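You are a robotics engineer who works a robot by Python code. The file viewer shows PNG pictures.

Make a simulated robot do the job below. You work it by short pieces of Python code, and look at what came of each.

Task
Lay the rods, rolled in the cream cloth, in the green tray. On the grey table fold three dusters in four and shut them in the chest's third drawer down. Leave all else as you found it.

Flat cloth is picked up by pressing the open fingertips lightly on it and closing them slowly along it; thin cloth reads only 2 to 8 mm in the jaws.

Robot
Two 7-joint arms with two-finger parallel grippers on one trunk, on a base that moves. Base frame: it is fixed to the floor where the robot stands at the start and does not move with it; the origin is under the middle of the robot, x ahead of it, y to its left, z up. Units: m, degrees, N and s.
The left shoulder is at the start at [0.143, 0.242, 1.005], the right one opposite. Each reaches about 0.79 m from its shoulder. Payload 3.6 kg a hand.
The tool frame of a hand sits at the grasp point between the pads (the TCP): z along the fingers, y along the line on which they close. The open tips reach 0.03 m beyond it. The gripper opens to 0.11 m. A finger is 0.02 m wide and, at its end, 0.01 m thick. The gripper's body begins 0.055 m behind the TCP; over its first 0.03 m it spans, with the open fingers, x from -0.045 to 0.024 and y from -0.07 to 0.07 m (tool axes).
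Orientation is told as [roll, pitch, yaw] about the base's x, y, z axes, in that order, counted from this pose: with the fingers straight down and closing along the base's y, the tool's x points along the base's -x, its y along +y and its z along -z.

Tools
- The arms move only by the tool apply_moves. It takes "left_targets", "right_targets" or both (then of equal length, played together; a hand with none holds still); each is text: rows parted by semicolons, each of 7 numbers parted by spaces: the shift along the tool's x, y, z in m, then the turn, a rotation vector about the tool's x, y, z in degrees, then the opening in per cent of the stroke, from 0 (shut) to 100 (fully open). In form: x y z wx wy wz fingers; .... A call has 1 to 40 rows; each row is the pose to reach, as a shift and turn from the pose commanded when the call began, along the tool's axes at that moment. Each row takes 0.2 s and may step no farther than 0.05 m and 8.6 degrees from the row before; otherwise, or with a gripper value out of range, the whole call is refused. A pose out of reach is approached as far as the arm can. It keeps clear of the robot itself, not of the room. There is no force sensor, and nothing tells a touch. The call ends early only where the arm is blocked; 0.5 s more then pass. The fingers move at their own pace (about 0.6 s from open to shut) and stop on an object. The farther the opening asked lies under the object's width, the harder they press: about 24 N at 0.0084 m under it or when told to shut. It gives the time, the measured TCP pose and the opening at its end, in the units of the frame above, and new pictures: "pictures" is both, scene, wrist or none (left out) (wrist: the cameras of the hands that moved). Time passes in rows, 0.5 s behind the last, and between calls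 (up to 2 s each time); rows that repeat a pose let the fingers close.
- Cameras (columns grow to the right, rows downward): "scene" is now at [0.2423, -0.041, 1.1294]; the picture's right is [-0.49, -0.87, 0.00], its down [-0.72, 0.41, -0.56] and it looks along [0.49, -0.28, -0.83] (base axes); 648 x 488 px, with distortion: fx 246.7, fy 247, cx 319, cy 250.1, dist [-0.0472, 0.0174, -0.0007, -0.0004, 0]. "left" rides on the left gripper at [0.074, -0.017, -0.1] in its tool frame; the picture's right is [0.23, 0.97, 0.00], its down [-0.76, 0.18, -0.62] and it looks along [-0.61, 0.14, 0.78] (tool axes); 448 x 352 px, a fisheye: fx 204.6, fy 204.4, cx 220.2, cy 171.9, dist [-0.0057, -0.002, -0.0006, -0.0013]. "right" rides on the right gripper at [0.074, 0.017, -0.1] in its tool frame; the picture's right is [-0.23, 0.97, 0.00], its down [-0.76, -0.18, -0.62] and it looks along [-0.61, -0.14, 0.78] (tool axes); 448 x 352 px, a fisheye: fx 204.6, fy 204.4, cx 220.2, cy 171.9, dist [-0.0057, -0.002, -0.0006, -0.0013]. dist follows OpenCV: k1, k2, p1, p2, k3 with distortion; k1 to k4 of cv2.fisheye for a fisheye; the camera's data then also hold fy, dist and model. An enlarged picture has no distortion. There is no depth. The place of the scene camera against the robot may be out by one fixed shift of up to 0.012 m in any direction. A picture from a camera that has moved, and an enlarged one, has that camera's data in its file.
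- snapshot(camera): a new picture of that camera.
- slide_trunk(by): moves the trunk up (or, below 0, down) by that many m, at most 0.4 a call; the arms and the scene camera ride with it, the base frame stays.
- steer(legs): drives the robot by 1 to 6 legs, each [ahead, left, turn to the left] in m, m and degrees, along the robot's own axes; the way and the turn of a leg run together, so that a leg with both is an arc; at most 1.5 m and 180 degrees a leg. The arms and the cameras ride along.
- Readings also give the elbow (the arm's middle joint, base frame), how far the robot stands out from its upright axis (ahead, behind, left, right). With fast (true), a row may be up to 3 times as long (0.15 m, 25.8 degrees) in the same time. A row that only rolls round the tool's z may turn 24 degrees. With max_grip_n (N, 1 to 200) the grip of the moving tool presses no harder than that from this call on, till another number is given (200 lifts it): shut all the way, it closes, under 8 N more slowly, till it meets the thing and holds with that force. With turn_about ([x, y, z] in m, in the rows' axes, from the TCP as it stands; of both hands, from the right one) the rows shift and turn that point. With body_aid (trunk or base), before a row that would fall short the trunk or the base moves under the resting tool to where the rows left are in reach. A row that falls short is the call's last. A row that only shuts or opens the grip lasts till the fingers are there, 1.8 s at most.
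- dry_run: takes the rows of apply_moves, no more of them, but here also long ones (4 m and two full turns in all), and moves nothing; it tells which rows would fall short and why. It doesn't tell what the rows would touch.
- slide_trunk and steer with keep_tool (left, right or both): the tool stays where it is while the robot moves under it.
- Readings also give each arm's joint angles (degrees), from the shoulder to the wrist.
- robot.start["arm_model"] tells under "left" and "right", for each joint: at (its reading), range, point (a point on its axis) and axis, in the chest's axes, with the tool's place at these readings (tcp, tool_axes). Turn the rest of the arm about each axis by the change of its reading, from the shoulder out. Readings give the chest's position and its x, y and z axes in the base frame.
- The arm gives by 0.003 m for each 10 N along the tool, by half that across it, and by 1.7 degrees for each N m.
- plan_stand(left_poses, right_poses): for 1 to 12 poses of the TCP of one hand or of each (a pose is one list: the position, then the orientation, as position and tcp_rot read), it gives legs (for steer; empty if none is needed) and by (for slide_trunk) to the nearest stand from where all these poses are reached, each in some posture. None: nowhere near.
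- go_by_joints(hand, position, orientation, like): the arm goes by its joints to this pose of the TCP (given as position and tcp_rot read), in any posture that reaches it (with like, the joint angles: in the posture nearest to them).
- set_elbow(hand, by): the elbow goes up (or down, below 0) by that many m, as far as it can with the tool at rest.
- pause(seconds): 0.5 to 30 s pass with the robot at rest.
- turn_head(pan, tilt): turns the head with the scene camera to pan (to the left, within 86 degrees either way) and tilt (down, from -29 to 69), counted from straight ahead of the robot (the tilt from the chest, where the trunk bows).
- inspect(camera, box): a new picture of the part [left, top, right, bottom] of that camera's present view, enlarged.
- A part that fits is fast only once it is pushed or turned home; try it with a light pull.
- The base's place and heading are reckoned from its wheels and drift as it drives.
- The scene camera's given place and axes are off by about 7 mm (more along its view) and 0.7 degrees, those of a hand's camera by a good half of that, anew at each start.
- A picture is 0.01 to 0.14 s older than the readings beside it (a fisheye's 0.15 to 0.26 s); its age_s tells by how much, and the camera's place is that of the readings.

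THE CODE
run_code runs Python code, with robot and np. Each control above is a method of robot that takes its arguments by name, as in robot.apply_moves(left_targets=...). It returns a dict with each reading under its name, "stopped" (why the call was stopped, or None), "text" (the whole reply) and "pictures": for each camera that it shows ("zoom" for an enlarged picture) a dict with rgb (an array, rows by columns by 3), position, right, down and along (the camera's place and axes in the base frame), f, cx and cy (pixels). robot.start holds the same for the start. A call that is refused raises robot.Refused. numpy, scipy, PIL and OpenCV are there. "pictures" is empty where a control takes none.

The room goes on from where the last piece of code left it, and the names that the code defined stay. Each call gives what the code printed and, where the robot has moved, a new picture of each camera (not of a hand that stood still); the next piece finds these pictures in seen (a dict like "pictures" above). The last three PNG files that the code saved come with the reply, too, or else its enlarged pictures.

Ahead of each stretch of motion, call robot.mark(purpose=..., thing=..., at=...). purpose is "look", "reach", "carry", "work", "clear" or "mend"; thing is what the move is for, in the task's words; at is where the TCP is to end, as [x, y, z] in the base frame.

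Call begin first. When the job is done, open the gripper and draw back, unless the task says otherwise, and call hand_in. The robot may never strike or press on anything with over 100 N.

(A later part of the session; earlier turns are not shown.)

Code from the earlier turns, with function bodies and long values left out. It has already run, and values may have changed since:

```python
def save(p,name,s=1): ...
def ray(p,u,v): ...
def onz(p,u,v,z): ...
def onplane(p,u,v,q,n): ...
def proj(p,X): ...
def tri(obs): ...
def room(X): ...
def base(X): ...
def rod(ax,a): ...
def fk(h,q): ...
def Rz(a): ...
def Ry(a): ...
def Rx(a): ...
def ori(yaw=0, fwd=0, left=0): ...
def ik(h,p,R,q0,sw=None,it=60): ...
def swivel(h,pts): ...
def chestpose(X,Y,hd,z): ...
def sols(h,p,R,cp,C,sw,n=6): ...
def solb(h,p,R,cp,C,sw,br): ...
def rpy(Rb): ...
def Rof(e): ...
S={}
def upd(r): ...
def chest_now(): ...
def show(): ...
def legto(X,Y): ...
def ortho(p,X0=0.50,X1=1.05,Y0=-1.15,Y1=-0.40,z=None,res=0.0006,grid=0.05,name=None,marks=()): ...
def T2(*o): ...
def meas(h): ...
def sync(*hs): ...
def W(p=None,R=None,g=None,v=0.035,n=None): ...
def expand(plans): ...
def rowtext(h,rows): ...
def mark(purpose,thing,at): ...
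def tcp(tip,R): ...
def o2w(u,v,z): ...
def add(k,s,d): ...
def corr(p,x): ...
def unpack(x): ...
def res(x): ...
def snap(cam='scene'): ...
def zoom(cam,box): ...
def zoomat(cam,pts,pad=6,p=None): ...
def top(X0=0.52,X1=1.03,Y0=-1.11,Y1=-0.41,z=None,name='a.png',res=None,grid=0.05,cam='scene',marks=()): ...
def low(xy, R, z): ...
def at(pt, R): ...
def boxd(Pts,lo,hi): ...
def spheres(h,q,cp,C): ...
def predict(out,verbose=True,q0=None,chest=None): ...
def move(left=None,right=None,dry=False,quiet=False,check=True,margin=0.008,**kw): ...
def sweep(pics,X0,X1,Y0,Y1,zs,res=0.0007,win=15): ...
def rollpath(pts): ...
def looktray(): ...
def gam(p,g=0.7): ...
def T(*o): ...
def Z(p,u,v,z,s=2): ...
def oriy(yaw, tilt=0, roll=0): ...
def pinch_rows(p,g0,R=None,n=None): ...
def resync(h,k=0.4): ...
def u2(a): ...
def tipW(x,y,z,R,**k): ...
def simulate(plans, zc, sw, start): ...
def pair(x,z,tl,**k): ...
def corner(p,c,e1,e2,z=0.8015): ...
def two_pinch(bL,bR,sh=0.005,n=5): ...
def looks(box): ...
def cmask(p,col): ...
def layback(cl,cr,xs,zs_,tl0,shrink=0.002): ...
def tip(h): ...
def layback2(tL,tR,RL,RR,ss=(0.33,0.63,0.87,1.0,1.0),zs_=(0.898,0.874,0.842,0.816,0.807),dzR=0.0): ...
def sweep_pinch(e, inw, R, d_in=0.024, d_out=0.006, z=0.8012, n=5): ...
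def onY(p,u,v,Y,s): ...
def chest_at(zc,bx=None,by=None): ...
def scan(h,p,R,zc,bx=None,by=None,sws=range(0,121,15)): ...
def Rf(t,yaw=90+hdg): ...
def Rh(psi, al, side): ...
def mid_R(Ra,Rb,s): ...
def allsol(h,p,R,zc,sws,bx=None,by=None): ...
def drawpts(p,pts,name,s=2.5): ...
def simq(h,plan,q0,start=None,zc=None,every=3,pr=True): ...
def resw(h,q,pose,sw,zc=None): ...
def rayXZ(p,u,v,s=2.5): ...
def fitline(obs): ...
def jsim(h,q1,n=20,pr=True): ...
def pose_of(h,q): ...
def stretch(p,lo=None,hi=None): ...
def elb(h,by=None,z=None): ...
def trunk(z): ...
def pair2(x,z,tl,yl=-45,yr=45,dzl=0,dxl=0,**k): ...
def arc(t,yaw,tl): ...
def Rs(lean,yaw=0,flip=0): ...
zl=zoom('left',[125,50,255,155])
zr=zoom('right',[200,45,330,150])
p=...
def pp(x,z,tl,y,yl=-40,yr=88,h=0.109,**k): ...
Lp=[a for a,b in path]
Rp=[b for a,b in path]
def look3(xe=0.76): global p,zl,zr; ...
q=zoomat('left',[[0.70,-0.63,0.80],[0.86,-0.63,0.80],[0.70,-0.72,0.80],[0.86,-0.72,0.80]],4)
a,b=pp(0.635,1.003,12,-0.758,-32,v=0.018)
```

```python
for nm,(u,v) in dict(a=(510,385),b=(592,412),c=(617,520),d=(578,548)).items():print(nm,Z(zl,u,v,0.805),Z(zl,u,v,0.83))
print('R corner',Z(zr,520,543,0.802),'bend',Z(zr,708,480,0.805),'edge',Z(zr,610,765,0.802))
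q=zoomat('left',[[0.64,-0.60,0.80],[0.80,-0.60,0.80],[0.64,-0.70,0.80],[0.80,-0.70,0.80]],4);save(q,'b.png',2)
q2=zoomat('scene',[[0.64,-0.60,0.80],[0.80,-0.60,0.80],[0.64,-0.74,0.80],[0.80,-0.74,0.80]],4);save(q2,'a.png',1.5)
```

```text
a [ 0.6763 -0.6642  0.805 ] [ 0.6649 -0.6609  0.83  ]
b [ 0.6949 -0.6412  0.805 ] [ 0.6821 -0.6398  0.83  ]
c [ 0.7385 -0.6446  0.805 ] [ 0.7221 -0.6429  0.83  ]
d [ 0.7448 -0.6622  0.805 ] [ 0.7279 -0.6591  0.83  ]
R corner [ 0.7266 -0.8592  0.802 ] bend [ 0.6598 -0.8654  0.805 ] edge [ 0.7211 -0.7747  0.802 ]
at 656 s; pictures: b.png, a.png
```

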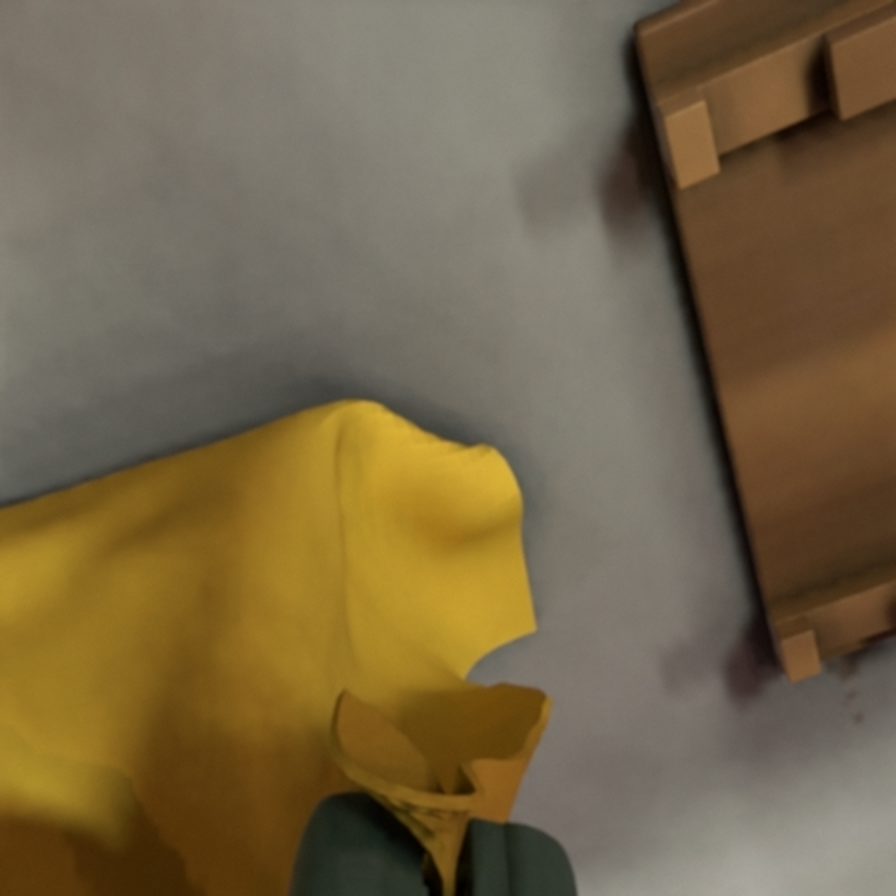

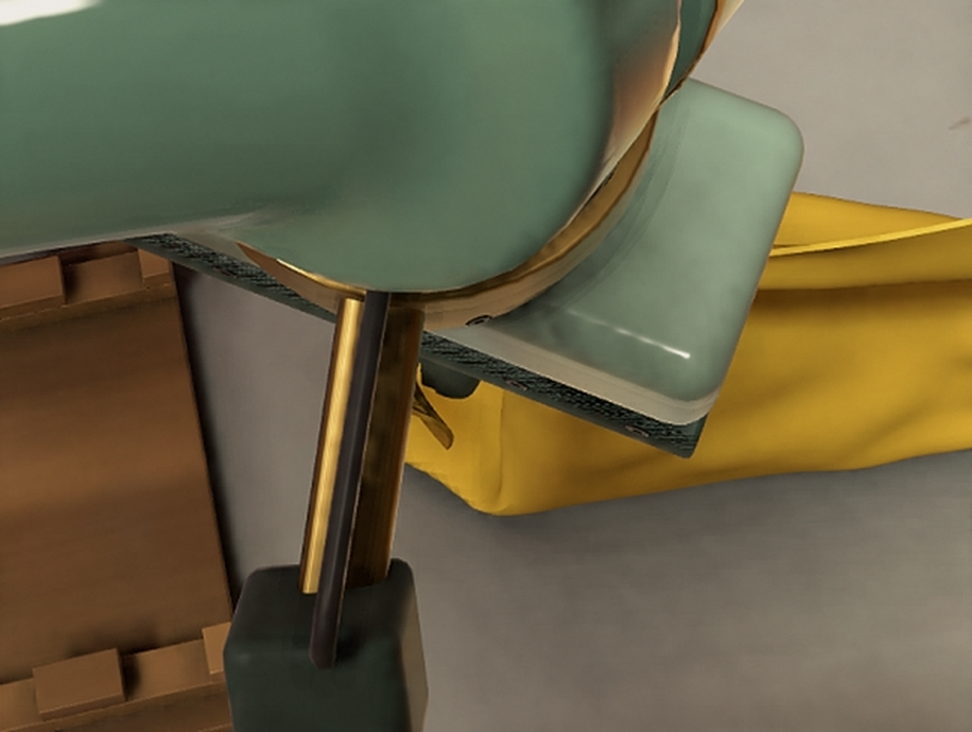

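```python
for yl,tl,ll in[(15,2,12),(25,0,15),(10,4,0)]:
    a=tipW(0.628,-0.648,1.012,ori(yl,tl,ll),v=0.015);b=tipW(0.635,-0.864,1.006,ori(88,6),v=0.015)
    print(yl,tl,ll,ori(yl,tl,ll)[:,2].round(2));move(left=[a],right=[b],dry=True)
```

```text
15 2 12 [ 0.03  0.21 -0.98]
 pred left 6 rows bad [] elbow [ 0.58 -0.4   1.19] [ 0.6  -0.37  1.22] q [52, 3, -86, 93, 86, -134, 112] [59, 9, -83, 104, 106, -127, 156]
 pred right 6 rows bad [] elbow [ 0.35 -0.98  1.1 ] [ 0.37 -0.98  1.11] q [6, 24, -20, 121, 76, -149, -8] [11, 25, -18, 125, 88, -140, 1]
  every row is in reach
25 0 15 [ 0.    0.26 -0.97]
 pred left 8 rows bad [] elbow [ 0.58 -0.42  1.19] [ 0.61 -0.37  1.24] q [52, 1, -88, 89, 85, -135, 111] [62, 9, -83, 104, 110, -127, 166]
 pred right 8 rows bad [] elbow [ 0.35 -0.98  1.1 ] [ 0.37 -0.98  1.11] q [6, 24, -20, 121, 76, -149, -9] [11, 25, -18, 125, 88, -139, 1]
  every row is in reach
10 4 0 [ 0.07  0.   -1.  ]
 pred left 6 rows bad [] elbow [ 0.58 -0.36  1.19] [ 0.59 -0.36  1.2 ] q [51, 10, -82, 104, 84, -126, 109] [52, 11, -79, 105, 92, -125, 142]
 pred right 6 rows bad [] elbow [ 0.35 -0.98  1.1 ] [ 0.37 -0.98  1.11] q [6, 24, -20, 121, 76, -149, -8] [11, 25, -18, 125, 88, -140, 1]
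  every row is in reach
at 656 s; pictures: scene
```

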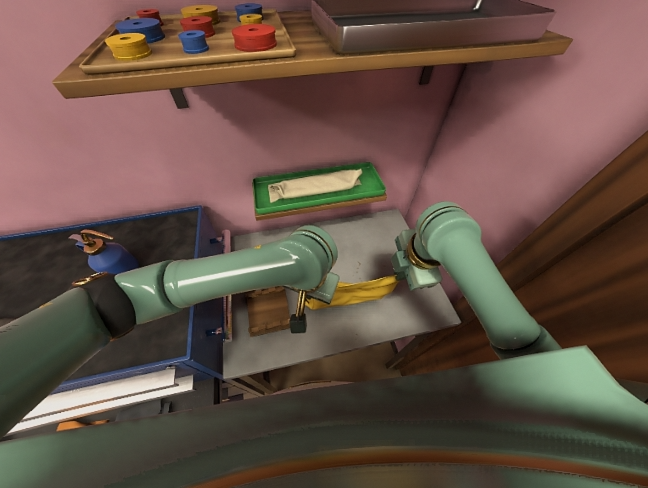

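```python
a=tipW(0.622,-0.642,1.014,ori(10,2,12),v=0.015);b=tipW(0.632,-0.852,1.006,ori(88,7),v=0.015)
mark('work','yellow duster',a['p'])
move(left=[a],right=[b])
look3(0.72)
```

```text
left at [ 0.6201 -0.6486  1.041 ] err mm [-0.9 -0.4 -2.3] rot [ 0.1 -0.3  0.1] gap 0.0033 elb [ 0.61 -0.4   1.23] q [60, 4, -87, 96, 106, -134, 153] chest z 1.3901
right at [ 0.6269 -0.8527  1.0368] err mm [-1.5 -0.7  1. ] rot [ 0.1 -0.1  0.2] gap 0.0019 elb [ 0.38 -0.99  1.12] q [12, 28, -25, 123, 86, -145, 3] chest z 1.3901
at 658 s; pictures: scene, right, left, a.png, b.png, c.png
```

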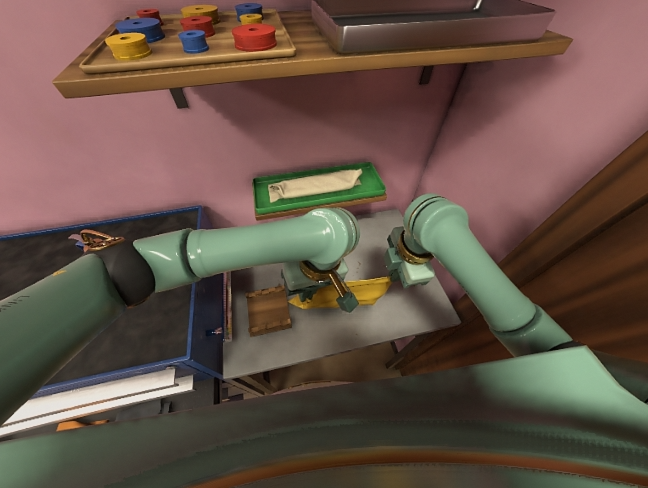

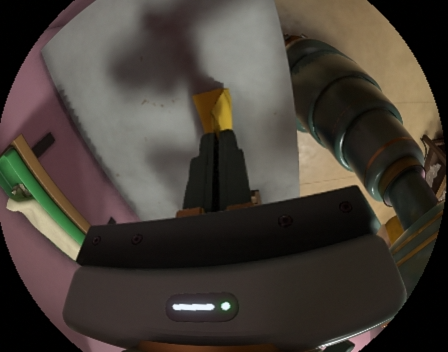

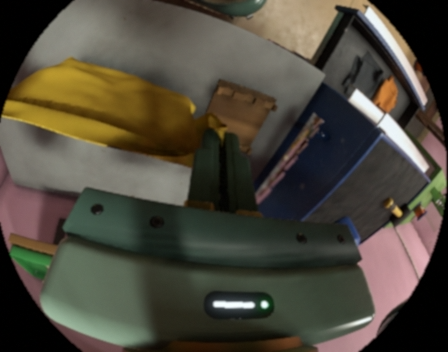

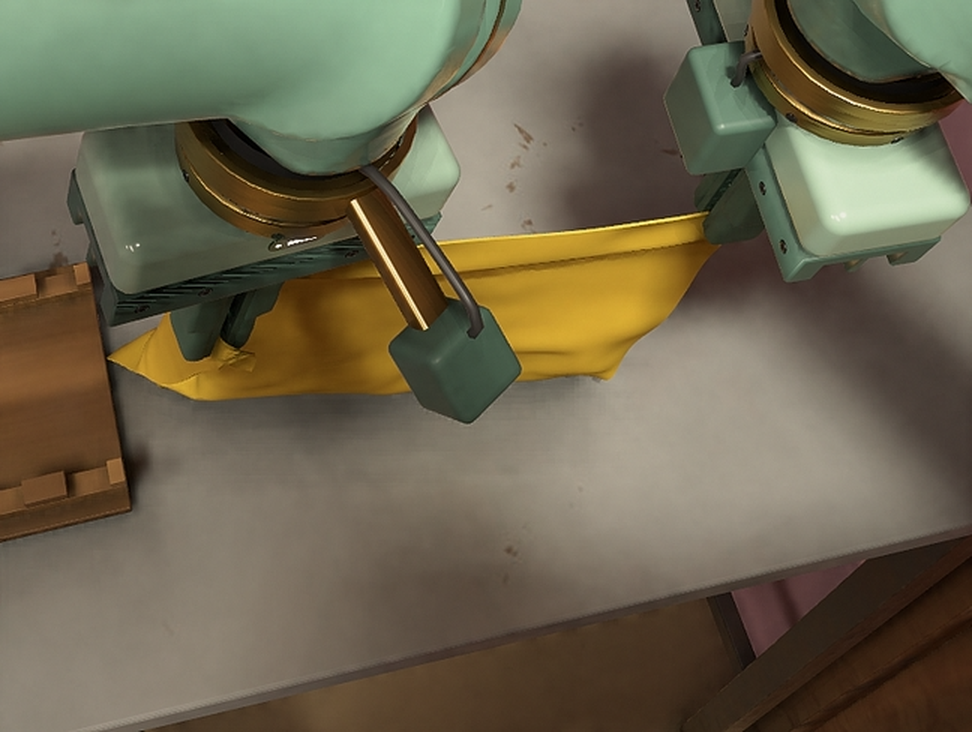

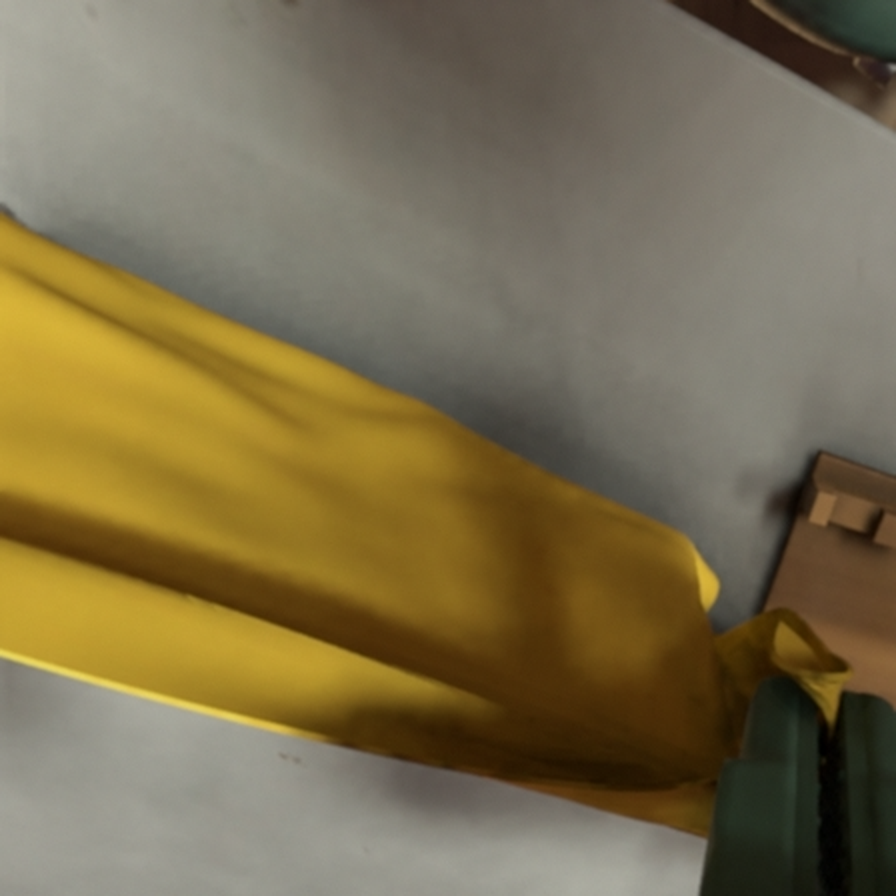

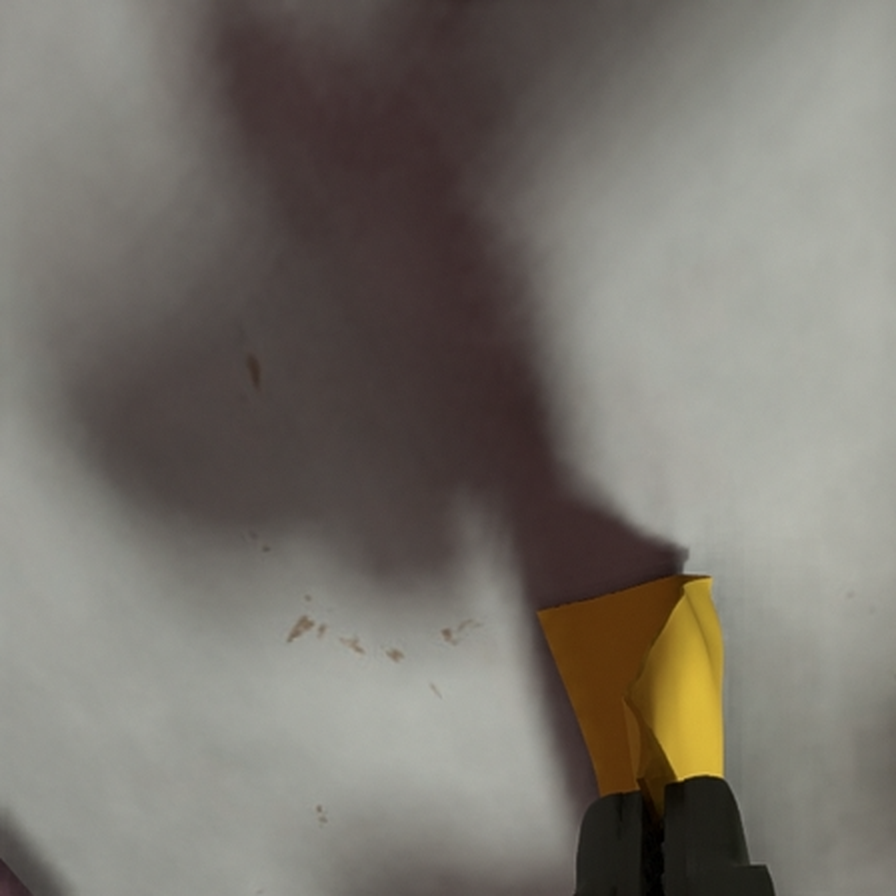

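```python
q=zoomat('left',[[0.64,-0.58,0.80],[0.78,-0.58,0.80],[0.64,-0.70,0.80],[0.78,-0.70,0.80]],4);save(gam(q) if False else q,'b.png',2)
q2=zoomat('scene',[[0.64,-0.57,0.80],[0.76,-0.57,0.80],[0.64,-0.70,0.80],[0.76,-0.70,0.80]],4);save(q2,'a.png',1.5)
print(Z(zl,690,535,0.81),Z(zl,718,590,0.805),Z(p,197,398,0.81,1.5),[Z(p,108,358,z,1.5) for z in(0.805,0.99)])
print('R corner',Z(zr,538,612,0.802),'edge',Z(zr,597,790,0.802))
```

```text
[ 0.6773 -0.632   0.81  ] [ 0.6985 -0.6129  0.805 ] [ 0.6794 -0.6365  0.81  ] [array([ 0.7128, -0.5944,  0.805 ]), array([ 0.6293, -0.6028,  0.99  ])]
R corner [ 0.71   -0.8375  0.802 ] edge [ 0.7109 -0.7627  0.802 ]
at 658 s; pictures: b.png, a.png
```

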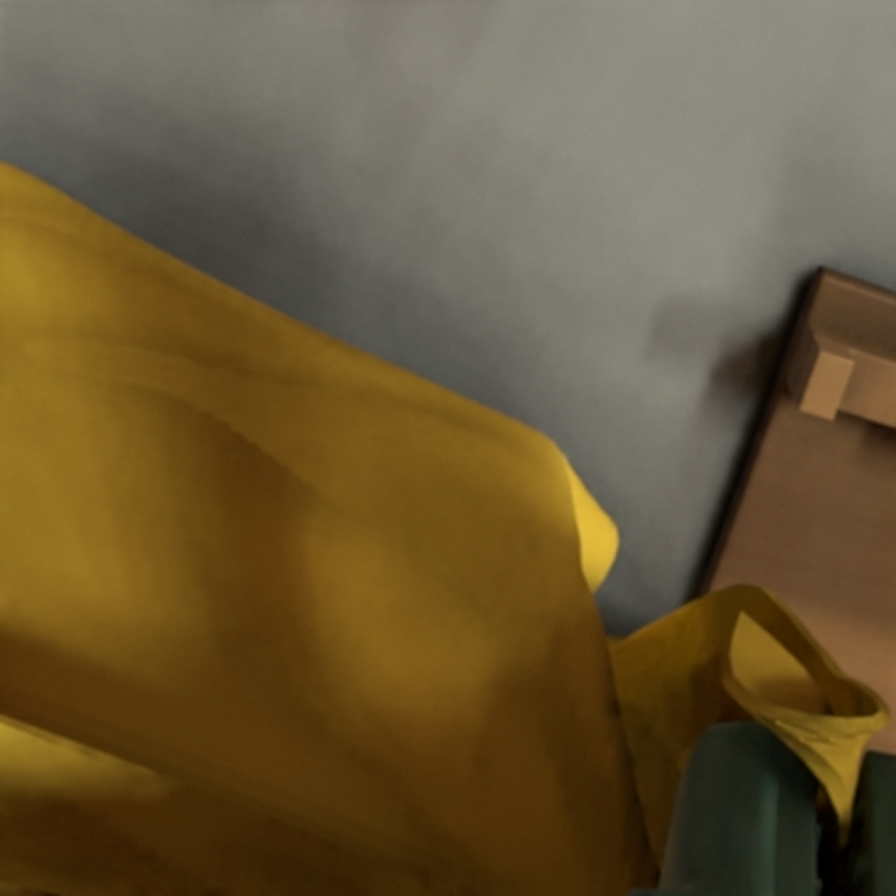

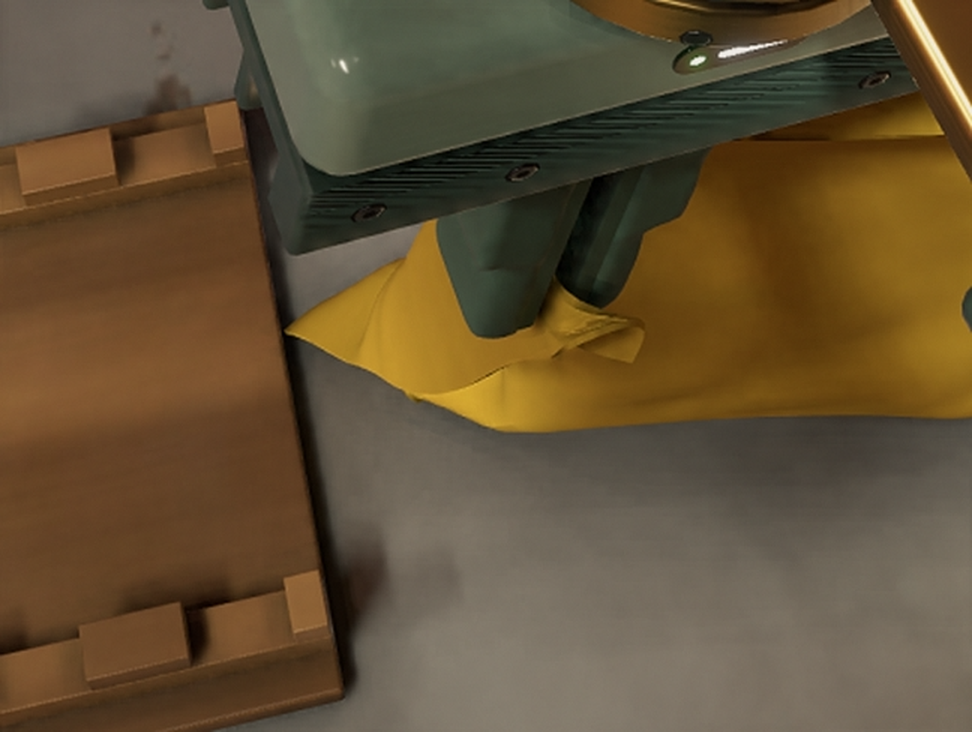

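```python
print(T((q2,288,331,1.5),(q,745,587,2)))
print('fold b',T((q2,412,398,1.5),(q,618,540,2)))
print('fold a',T((q2,497,430,1.5),(q,552,437,2)))
print('tip',T((q2,632,362,1.5),(q,742,613,2)))
print(Z(q2,288,331,0.802,1.5),Z(q2,412,398,0.802,1.5))
drawpts(q,[Z(q2,288,331,z,1.5) for z in(0.802,0.83,0.86,0.9,0.95,0.99)],'b.png',2)
pr=snap('right');save(pr,'c.png',2)
```

```text
(array([ 0.6877, -0.5962,  0.8439]), [0.0067, 0.0067])
fold b (array([ 0.6831, -0.6194,  0.8299]), [0.0017, 0.0017])
fold a (array([ 0.674 , -0.6354,  0.8202]), [0.0006, 0.0006])
tip (array([ 0.6025, -0.655 ,  1.0146]), [0.0001, 0.0001])
[ 0.714  -0.5945  0.802 ] [ 0.693  -0.6188  0.802 ]
at 658 s; pictures: b.png, c.png
```

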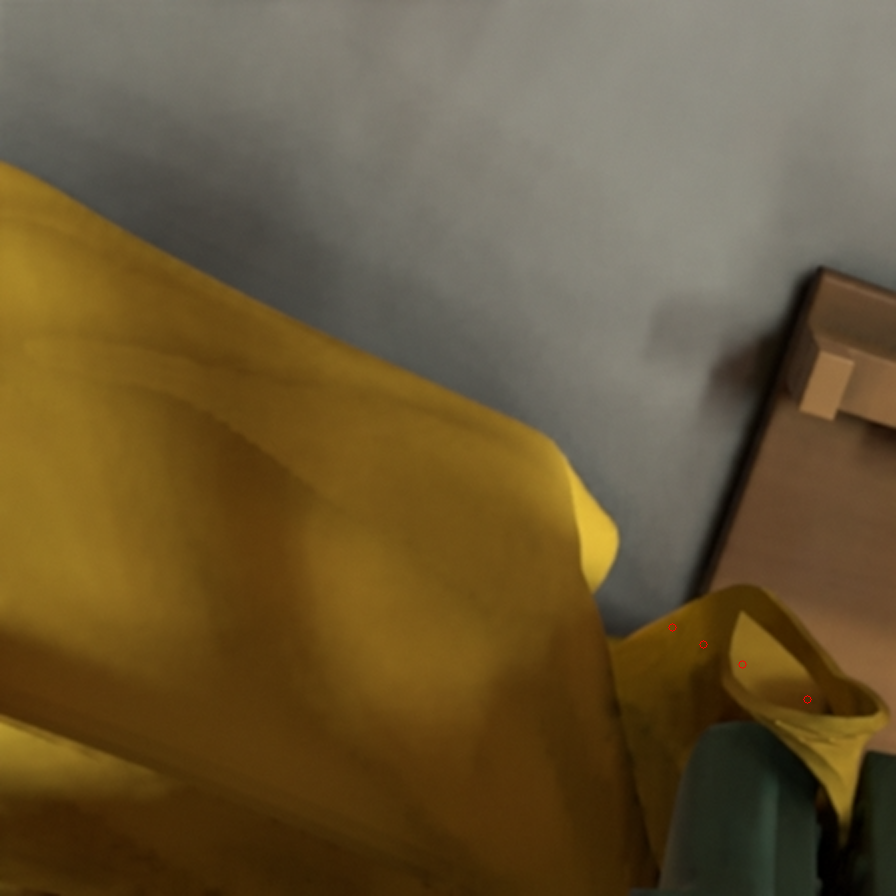

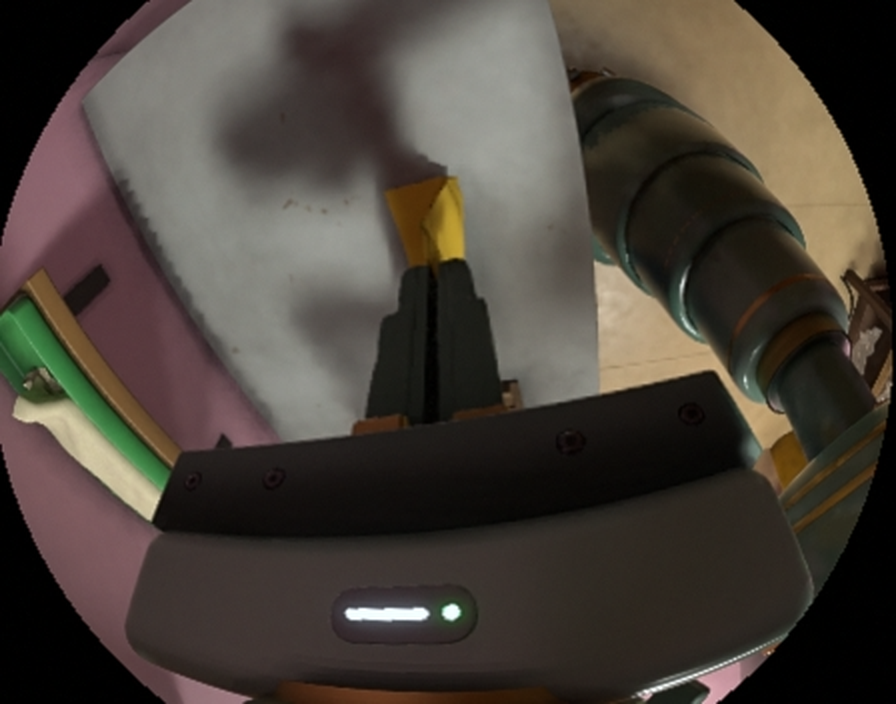

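```python
def pq(x,z,tl,y,yl=10,ll=12,tr=None,h=0.105,dz=0.0,**k): return tipW(x-0.005,y+h,z+dz,ori(yl,tl,ll),**k),tipW(x,y-h,z,ori(88,tl if tr is None else tr),**k)
path=[pq(0.69,1.06,10,-0.77,tr=16,v=0.03),pq(0.79,1.085,12,-0.80,tr=18,v=0.025),pq(0.77,1.06,10,-0.80,tr=16,v=0.018),pq(0.715,1.04,6,-0.797,tr=12,v=0.018),pq(0.65,1.005,2,-0.793,tr=8,v=0.018)]
Lp=[a for a,b in path];Rp=[b for a,b in path]
move(left=Lp,right=Rp,dry=True)
for h,pl_ in(('left',Lp),('right',Rp)):
    print(h);Q,bad,last=simq(h,pl_,S[h+'_joint angles'],every=3)
```

```text
pred left 19 rows bad [] elbow [ 0.59 -0.48  1.22] [ 0.62 -0.41  1.28] q [57, -11, -86, 60, 90, -136, 122] [69, 3, -73, 94, 107, -128, 151]
 pred right 19 rows bad [] elbow [ 0.37 -1.01  1.12] [ 0.48 -0.98  1.16] q [11, 22, -23, 101, 77, -144, -20] [33, 29, -17, 123, 86, -134, 2]
  tight {('left', 'shelf2'): (0.019, 'fore', 7), ('right', 'shelf2'): (0.023, 'fore', 7)}
  every row is in reach
left
   0 [  62    3  -86   94  107 -135  151] [ 0.61 -0.41  1.24] 68 True
   3 [  66   -2  -81   84  103 -136  144] [ 0.62 -0.43  1.26] 67 True
   6 [  68   -8  -75   67   94 -131  128] [ 0.62 -0.46  1.27] 63 True
   9 [  66  -10  -75   62   90 -128  124] [ 0.61 -0.48  1.27] 61 True
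   12 [  63   -8  -77   70   96 -132  133] [ 0.61 -0.46  1.25] 61 True
   15 [  60   -6  -80   76  100 -134  139] [ 0.6  -0.45  1.23] 61 True
   18 [  57   -5  -82   81  101 -134  144] [ 0.59 -0.45  1.22] 61 True
right
   0 [  14   27  -23  123   86 -144    2] [ 0.39 -1.    1.12] 34 True
   3 [  22   26  -19  118   85 -142   -5] [ 0.42 -1.    1.13] 32 True
   6 [  30   23  -18  106   80 -138  -16] [ 0.46 -0.98  1.15] 29 True
   9 [  29   23  -17  103   77 -134  -20] [ 0.46 -0.98  1.15] 29 True
   12 [  23   25  -17  109   82 -139  -14] [ 0.43 -0.99  1.14] 31 True
   15 [  16   28  -17  116   84 -140  -10] [ 0.4  -1.    1.13] 33 True
   17 [  11   29  -17  119   83 -139   -9] [ 0.37 -1.01  1.12] 35 True
at 658 s; pictures: scene
```

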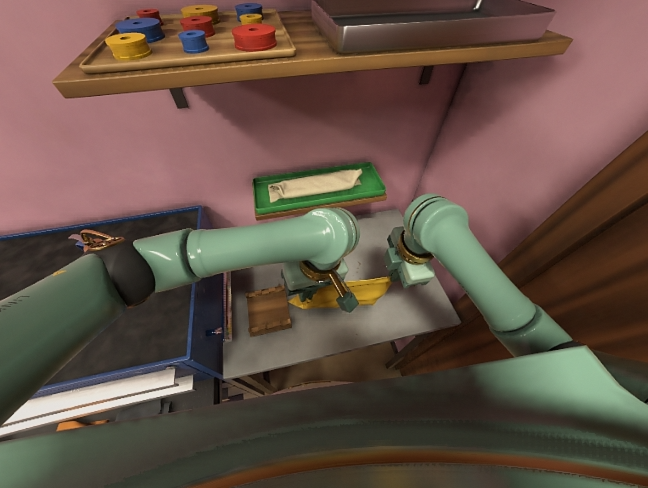

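```python
path=[pq(0.695,1.074,12,-0.765,tr=18,v=0.03),pq(0.79,1.083,18,-0.80,tr=23,v=0.025)]
mark('mend','yellow duster',path[-1][0]['p'])
elb('right',z=1.08)
move(left=[a for a,b in path],right=[b for a,b in path])
look3(0.80)
```

```text
right elbow [ 0.359 -0.91   1.084] None [6, 10, -11, 123, 85, -163, -1] err [-0.5 -0.3  0.5]
left at [ 0.7761 -0.7012  1.1106] err mm [ 0.4 -0.3 -0.3] rot [-0.1 -0.   0.2] gap 0.0033 elb [ 0.62 -0.47  1.28] q [70, -8, -80, 67, 88, -124, 125] chest z 1.3896
right at [ 0.7785 -0.9047  1.113 ] err mm [0.2 0.3 2.4] rot [-0.1  0.2 -0.2] gap 0.0019 elb [ 0.46 -0.98  1.15] q [30, 23, -17, 105, 72, -128, -24] chest z 1.3896
at 664 s; pictures: scene, right, left, a.png, b.png, c.png
```

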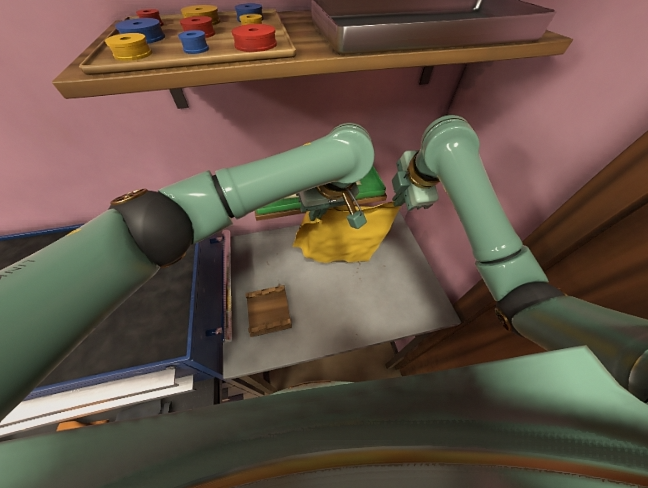

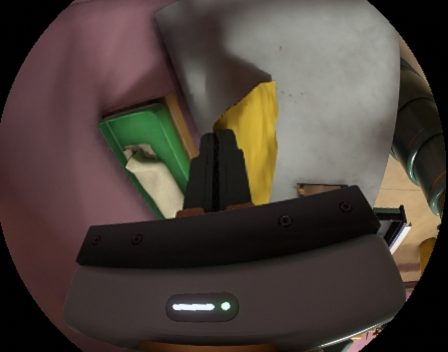

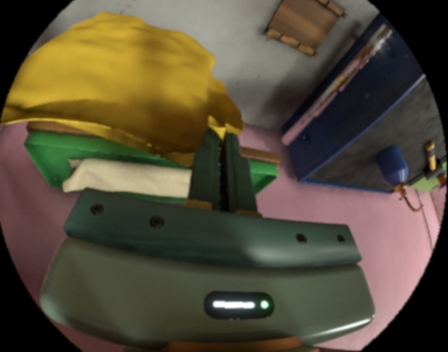

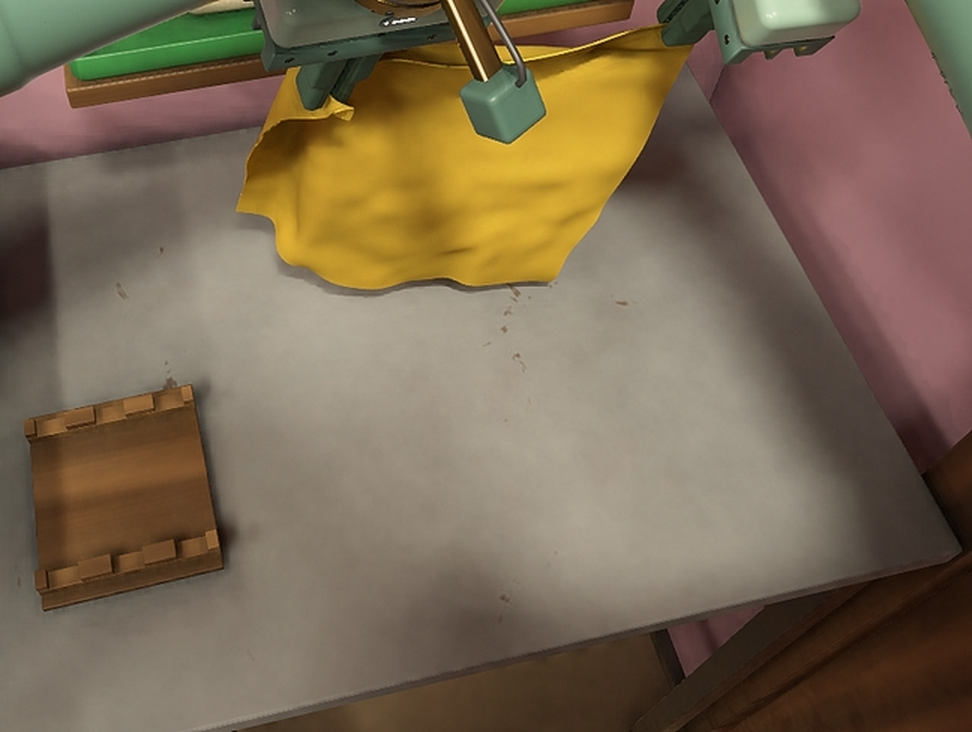

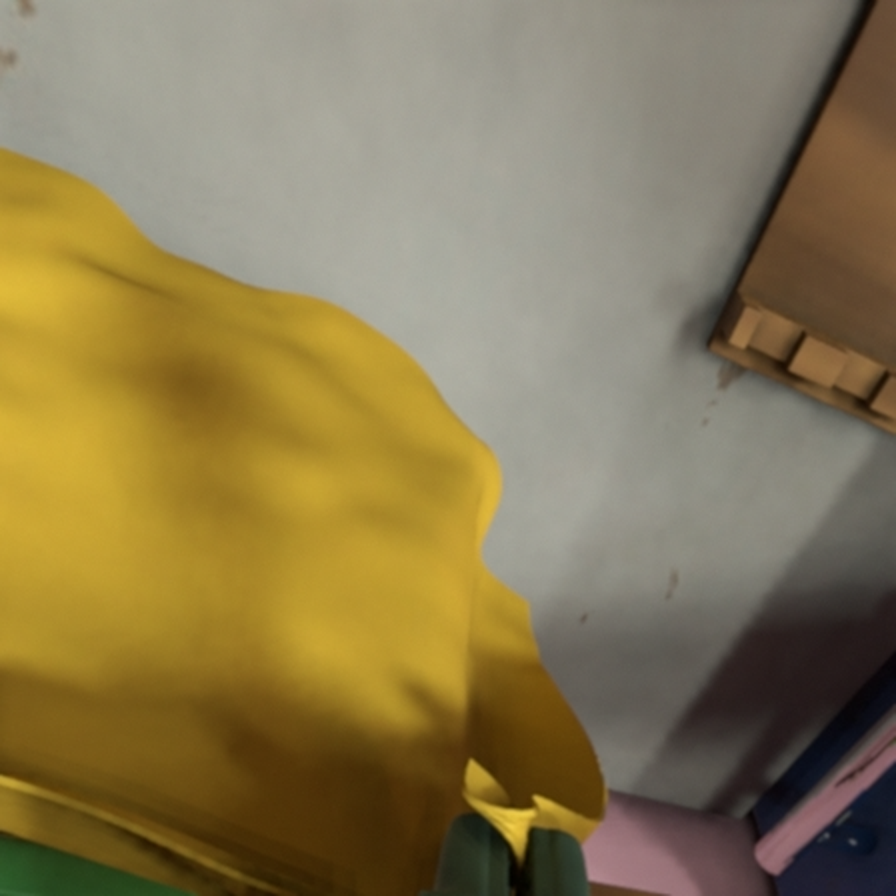

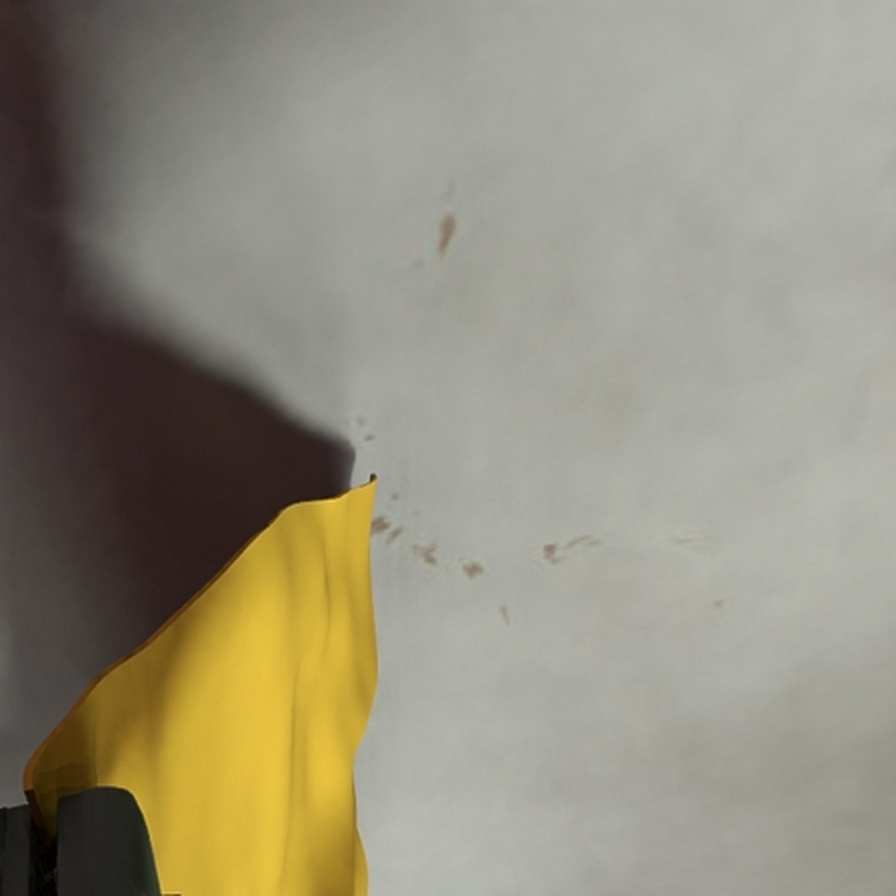

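```python
path=[pq(0.768,1.058,10,-0.80,tr=17,v=0.018),pq(0.712,1.038,4,-0.797,ll=14,tr=12,v=0.018),pq(0.648,1.003,0,-0.792,ll=14,tr=9,v=0.018)]
mark('work','yellow duster',path[-1][0]['p'])
move(left=[a for a,b in path],right=[b for a,b in path])
look3(0.74)
```

```text
left at [ 0.6422 -0.6963  1.0319] err mm [-0.8 -2.1 -0.2] rot [-0.1 -0.2  0.2] gap 0.0033 elb [ 0.6  -0.46  1.23] q [60, -7, -86, 77, 104, -131, 144] chest z 1.3895
right at [ 0.6438 -0.8949  1.0328] err mm [0.5 2.1 0.2] rot [-0.  -0.1 -0.3] gap 0.0019 elb [ 0.37 -1.    1.12] q [9, 28, -16, 120, 81, -138, -11] chest z 1.3895
at 668 s; pictures: scene, right, left, a.png, b.png, c.png
```

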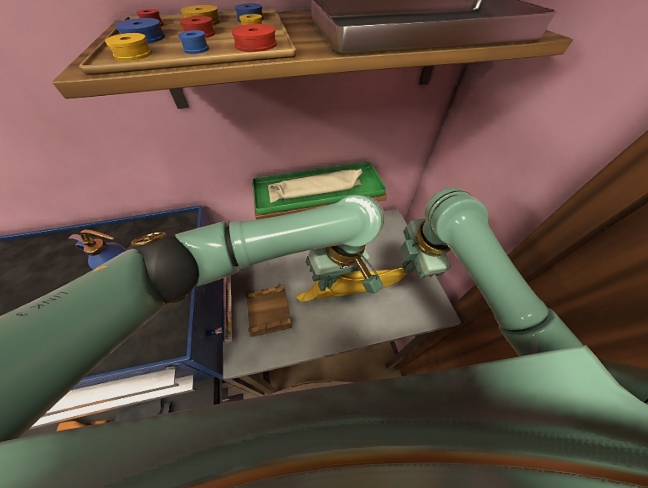

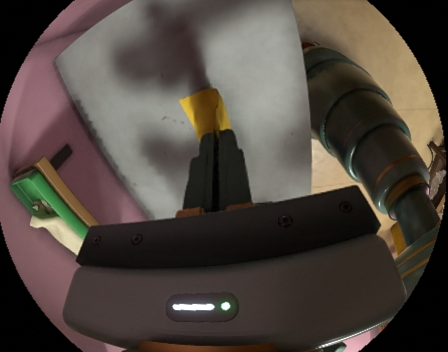

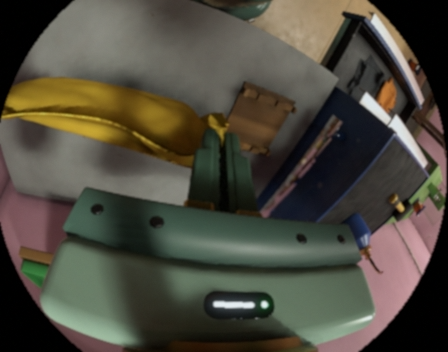

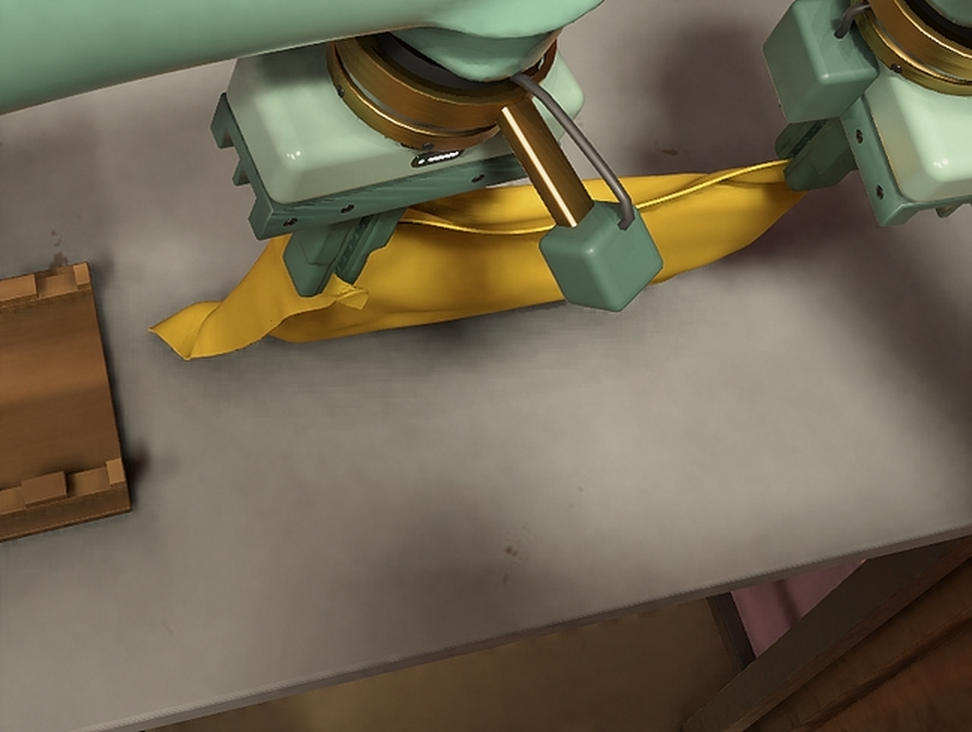

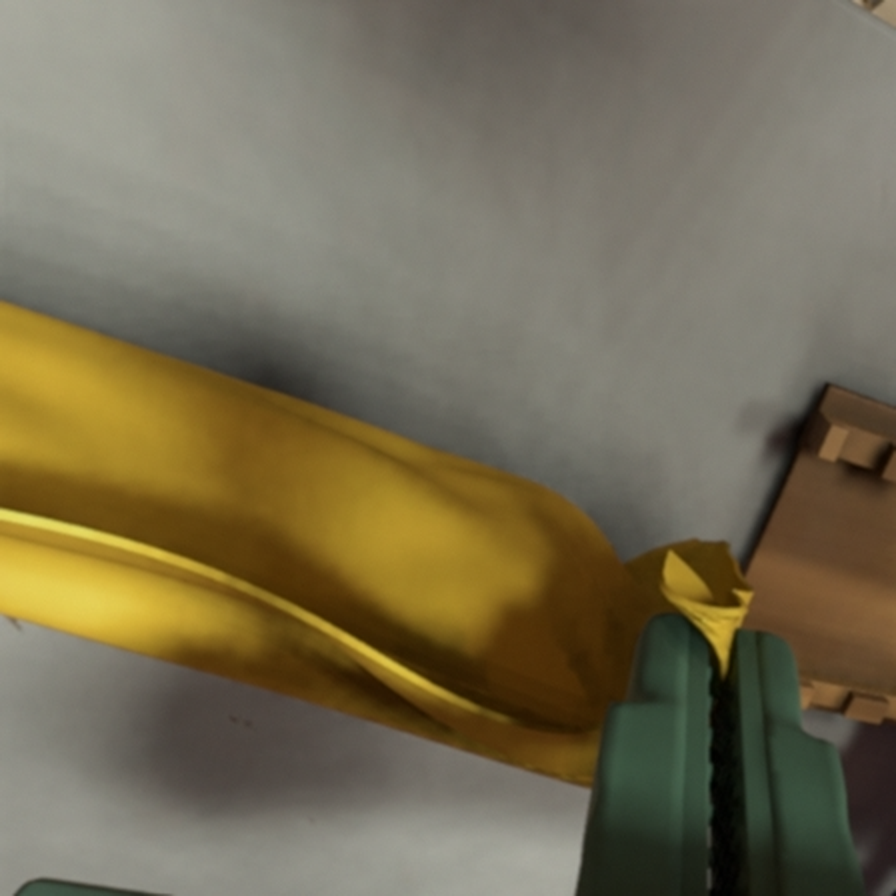

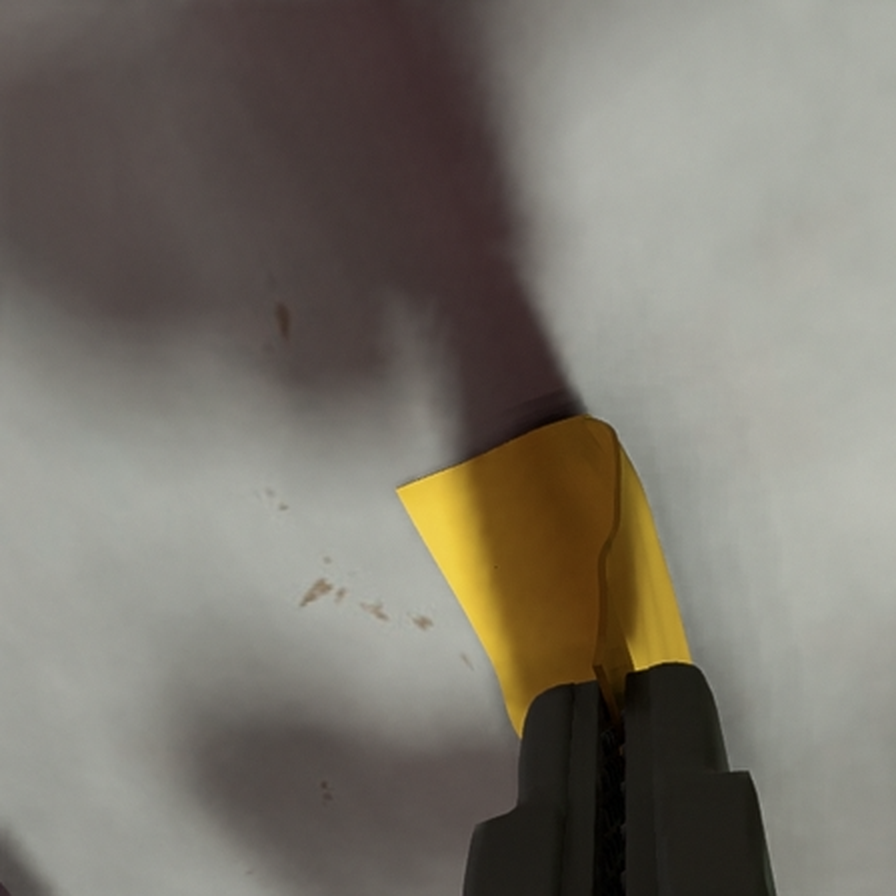

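```python
print('L',Z(p,150,328,0.802,1.5),Z(p,187,358,0.805,1.5),Z(p,220,302,0.805,1.5))
print('R',Z(zr,397,490,0.802),Z(zr,585,415,0.805),Z(zr,520,735,0.802))
a,b=pq(0.592,0.938,-3,-0.78,yl=-15,ll=8,tr=0,h=0.107,v=0.018)
move(left=[a],right=[b],dry=True)
```

```text
L [ 0.7266 -0.6187  0.802 ] [ 0.7043 -0.6352  0.805 ] [ 0.7325 -0.6579  0.805 ]
R [ 0.7612 -0.8767  0.802 ] [ 0.6958 -0.8856  0.805 ] [ 0.752  -0.7846  0.802 ]
 pred left 5 rows bad [] elbow [ 0.56 -0.45  1.17] [ 0.59 -0.42  1.22] q [47, -5, -86, 80, 90, -130, 115] [57, 0, -85, 86, 102, -122, 138]
 pred right 5 rows bad [] elbow [ 0.33 -1.    1.11] [ 0.36 -0.99  1.11] q [1, 27, -18, 116, 76, -137, -15] [7, 28, -16, 120, 80, -134, -12]
  every row is in reach
at 668 s; pictures: scene
```

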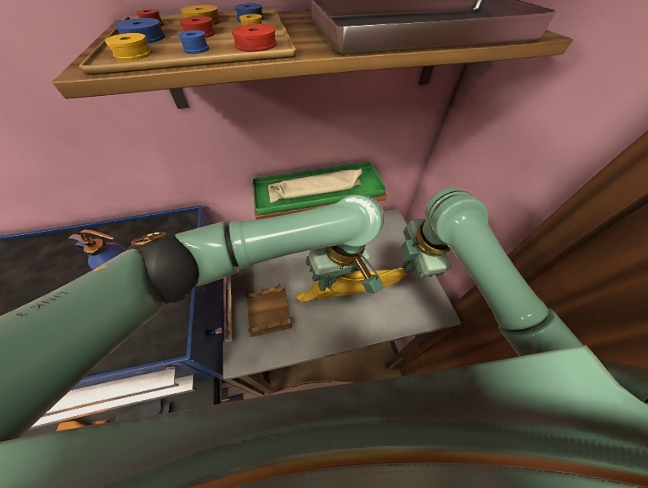

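```python
a=tipW(0.578,-0.668,0.938,ori(-25,-2,6),v=0.018);b=tipW(0.604,-0.881,0.941,ori(92,2),v=0.018)
mark('work','yellow duster',a['p'])
move(left=[a],right=[b])
look3(0.72)
```

```text
left at [ 0.5781 -0.671   0.9675] err mm [-1.   0.2 -0.3] rot [-0.2 -0.1  0. ] gap 0.003 elb [ 0.56 -0.4   1.17] q [47, 3, -86, 91, 88, -120, 106] chest z 1.3901
right at [ 0.6006 -0.8812  0.9692] err mm [-2.3 -0.2 -1.8] rot [-0.1 -0.   0.2] gap 0.0019 elb [ 0.33 -0.99  1.11] q [2, 26, -19, 116, 72, -131, -20] chest z 1.3901
at 670 s; pictures: scene, right, left, a.png, b.png, c.png
```

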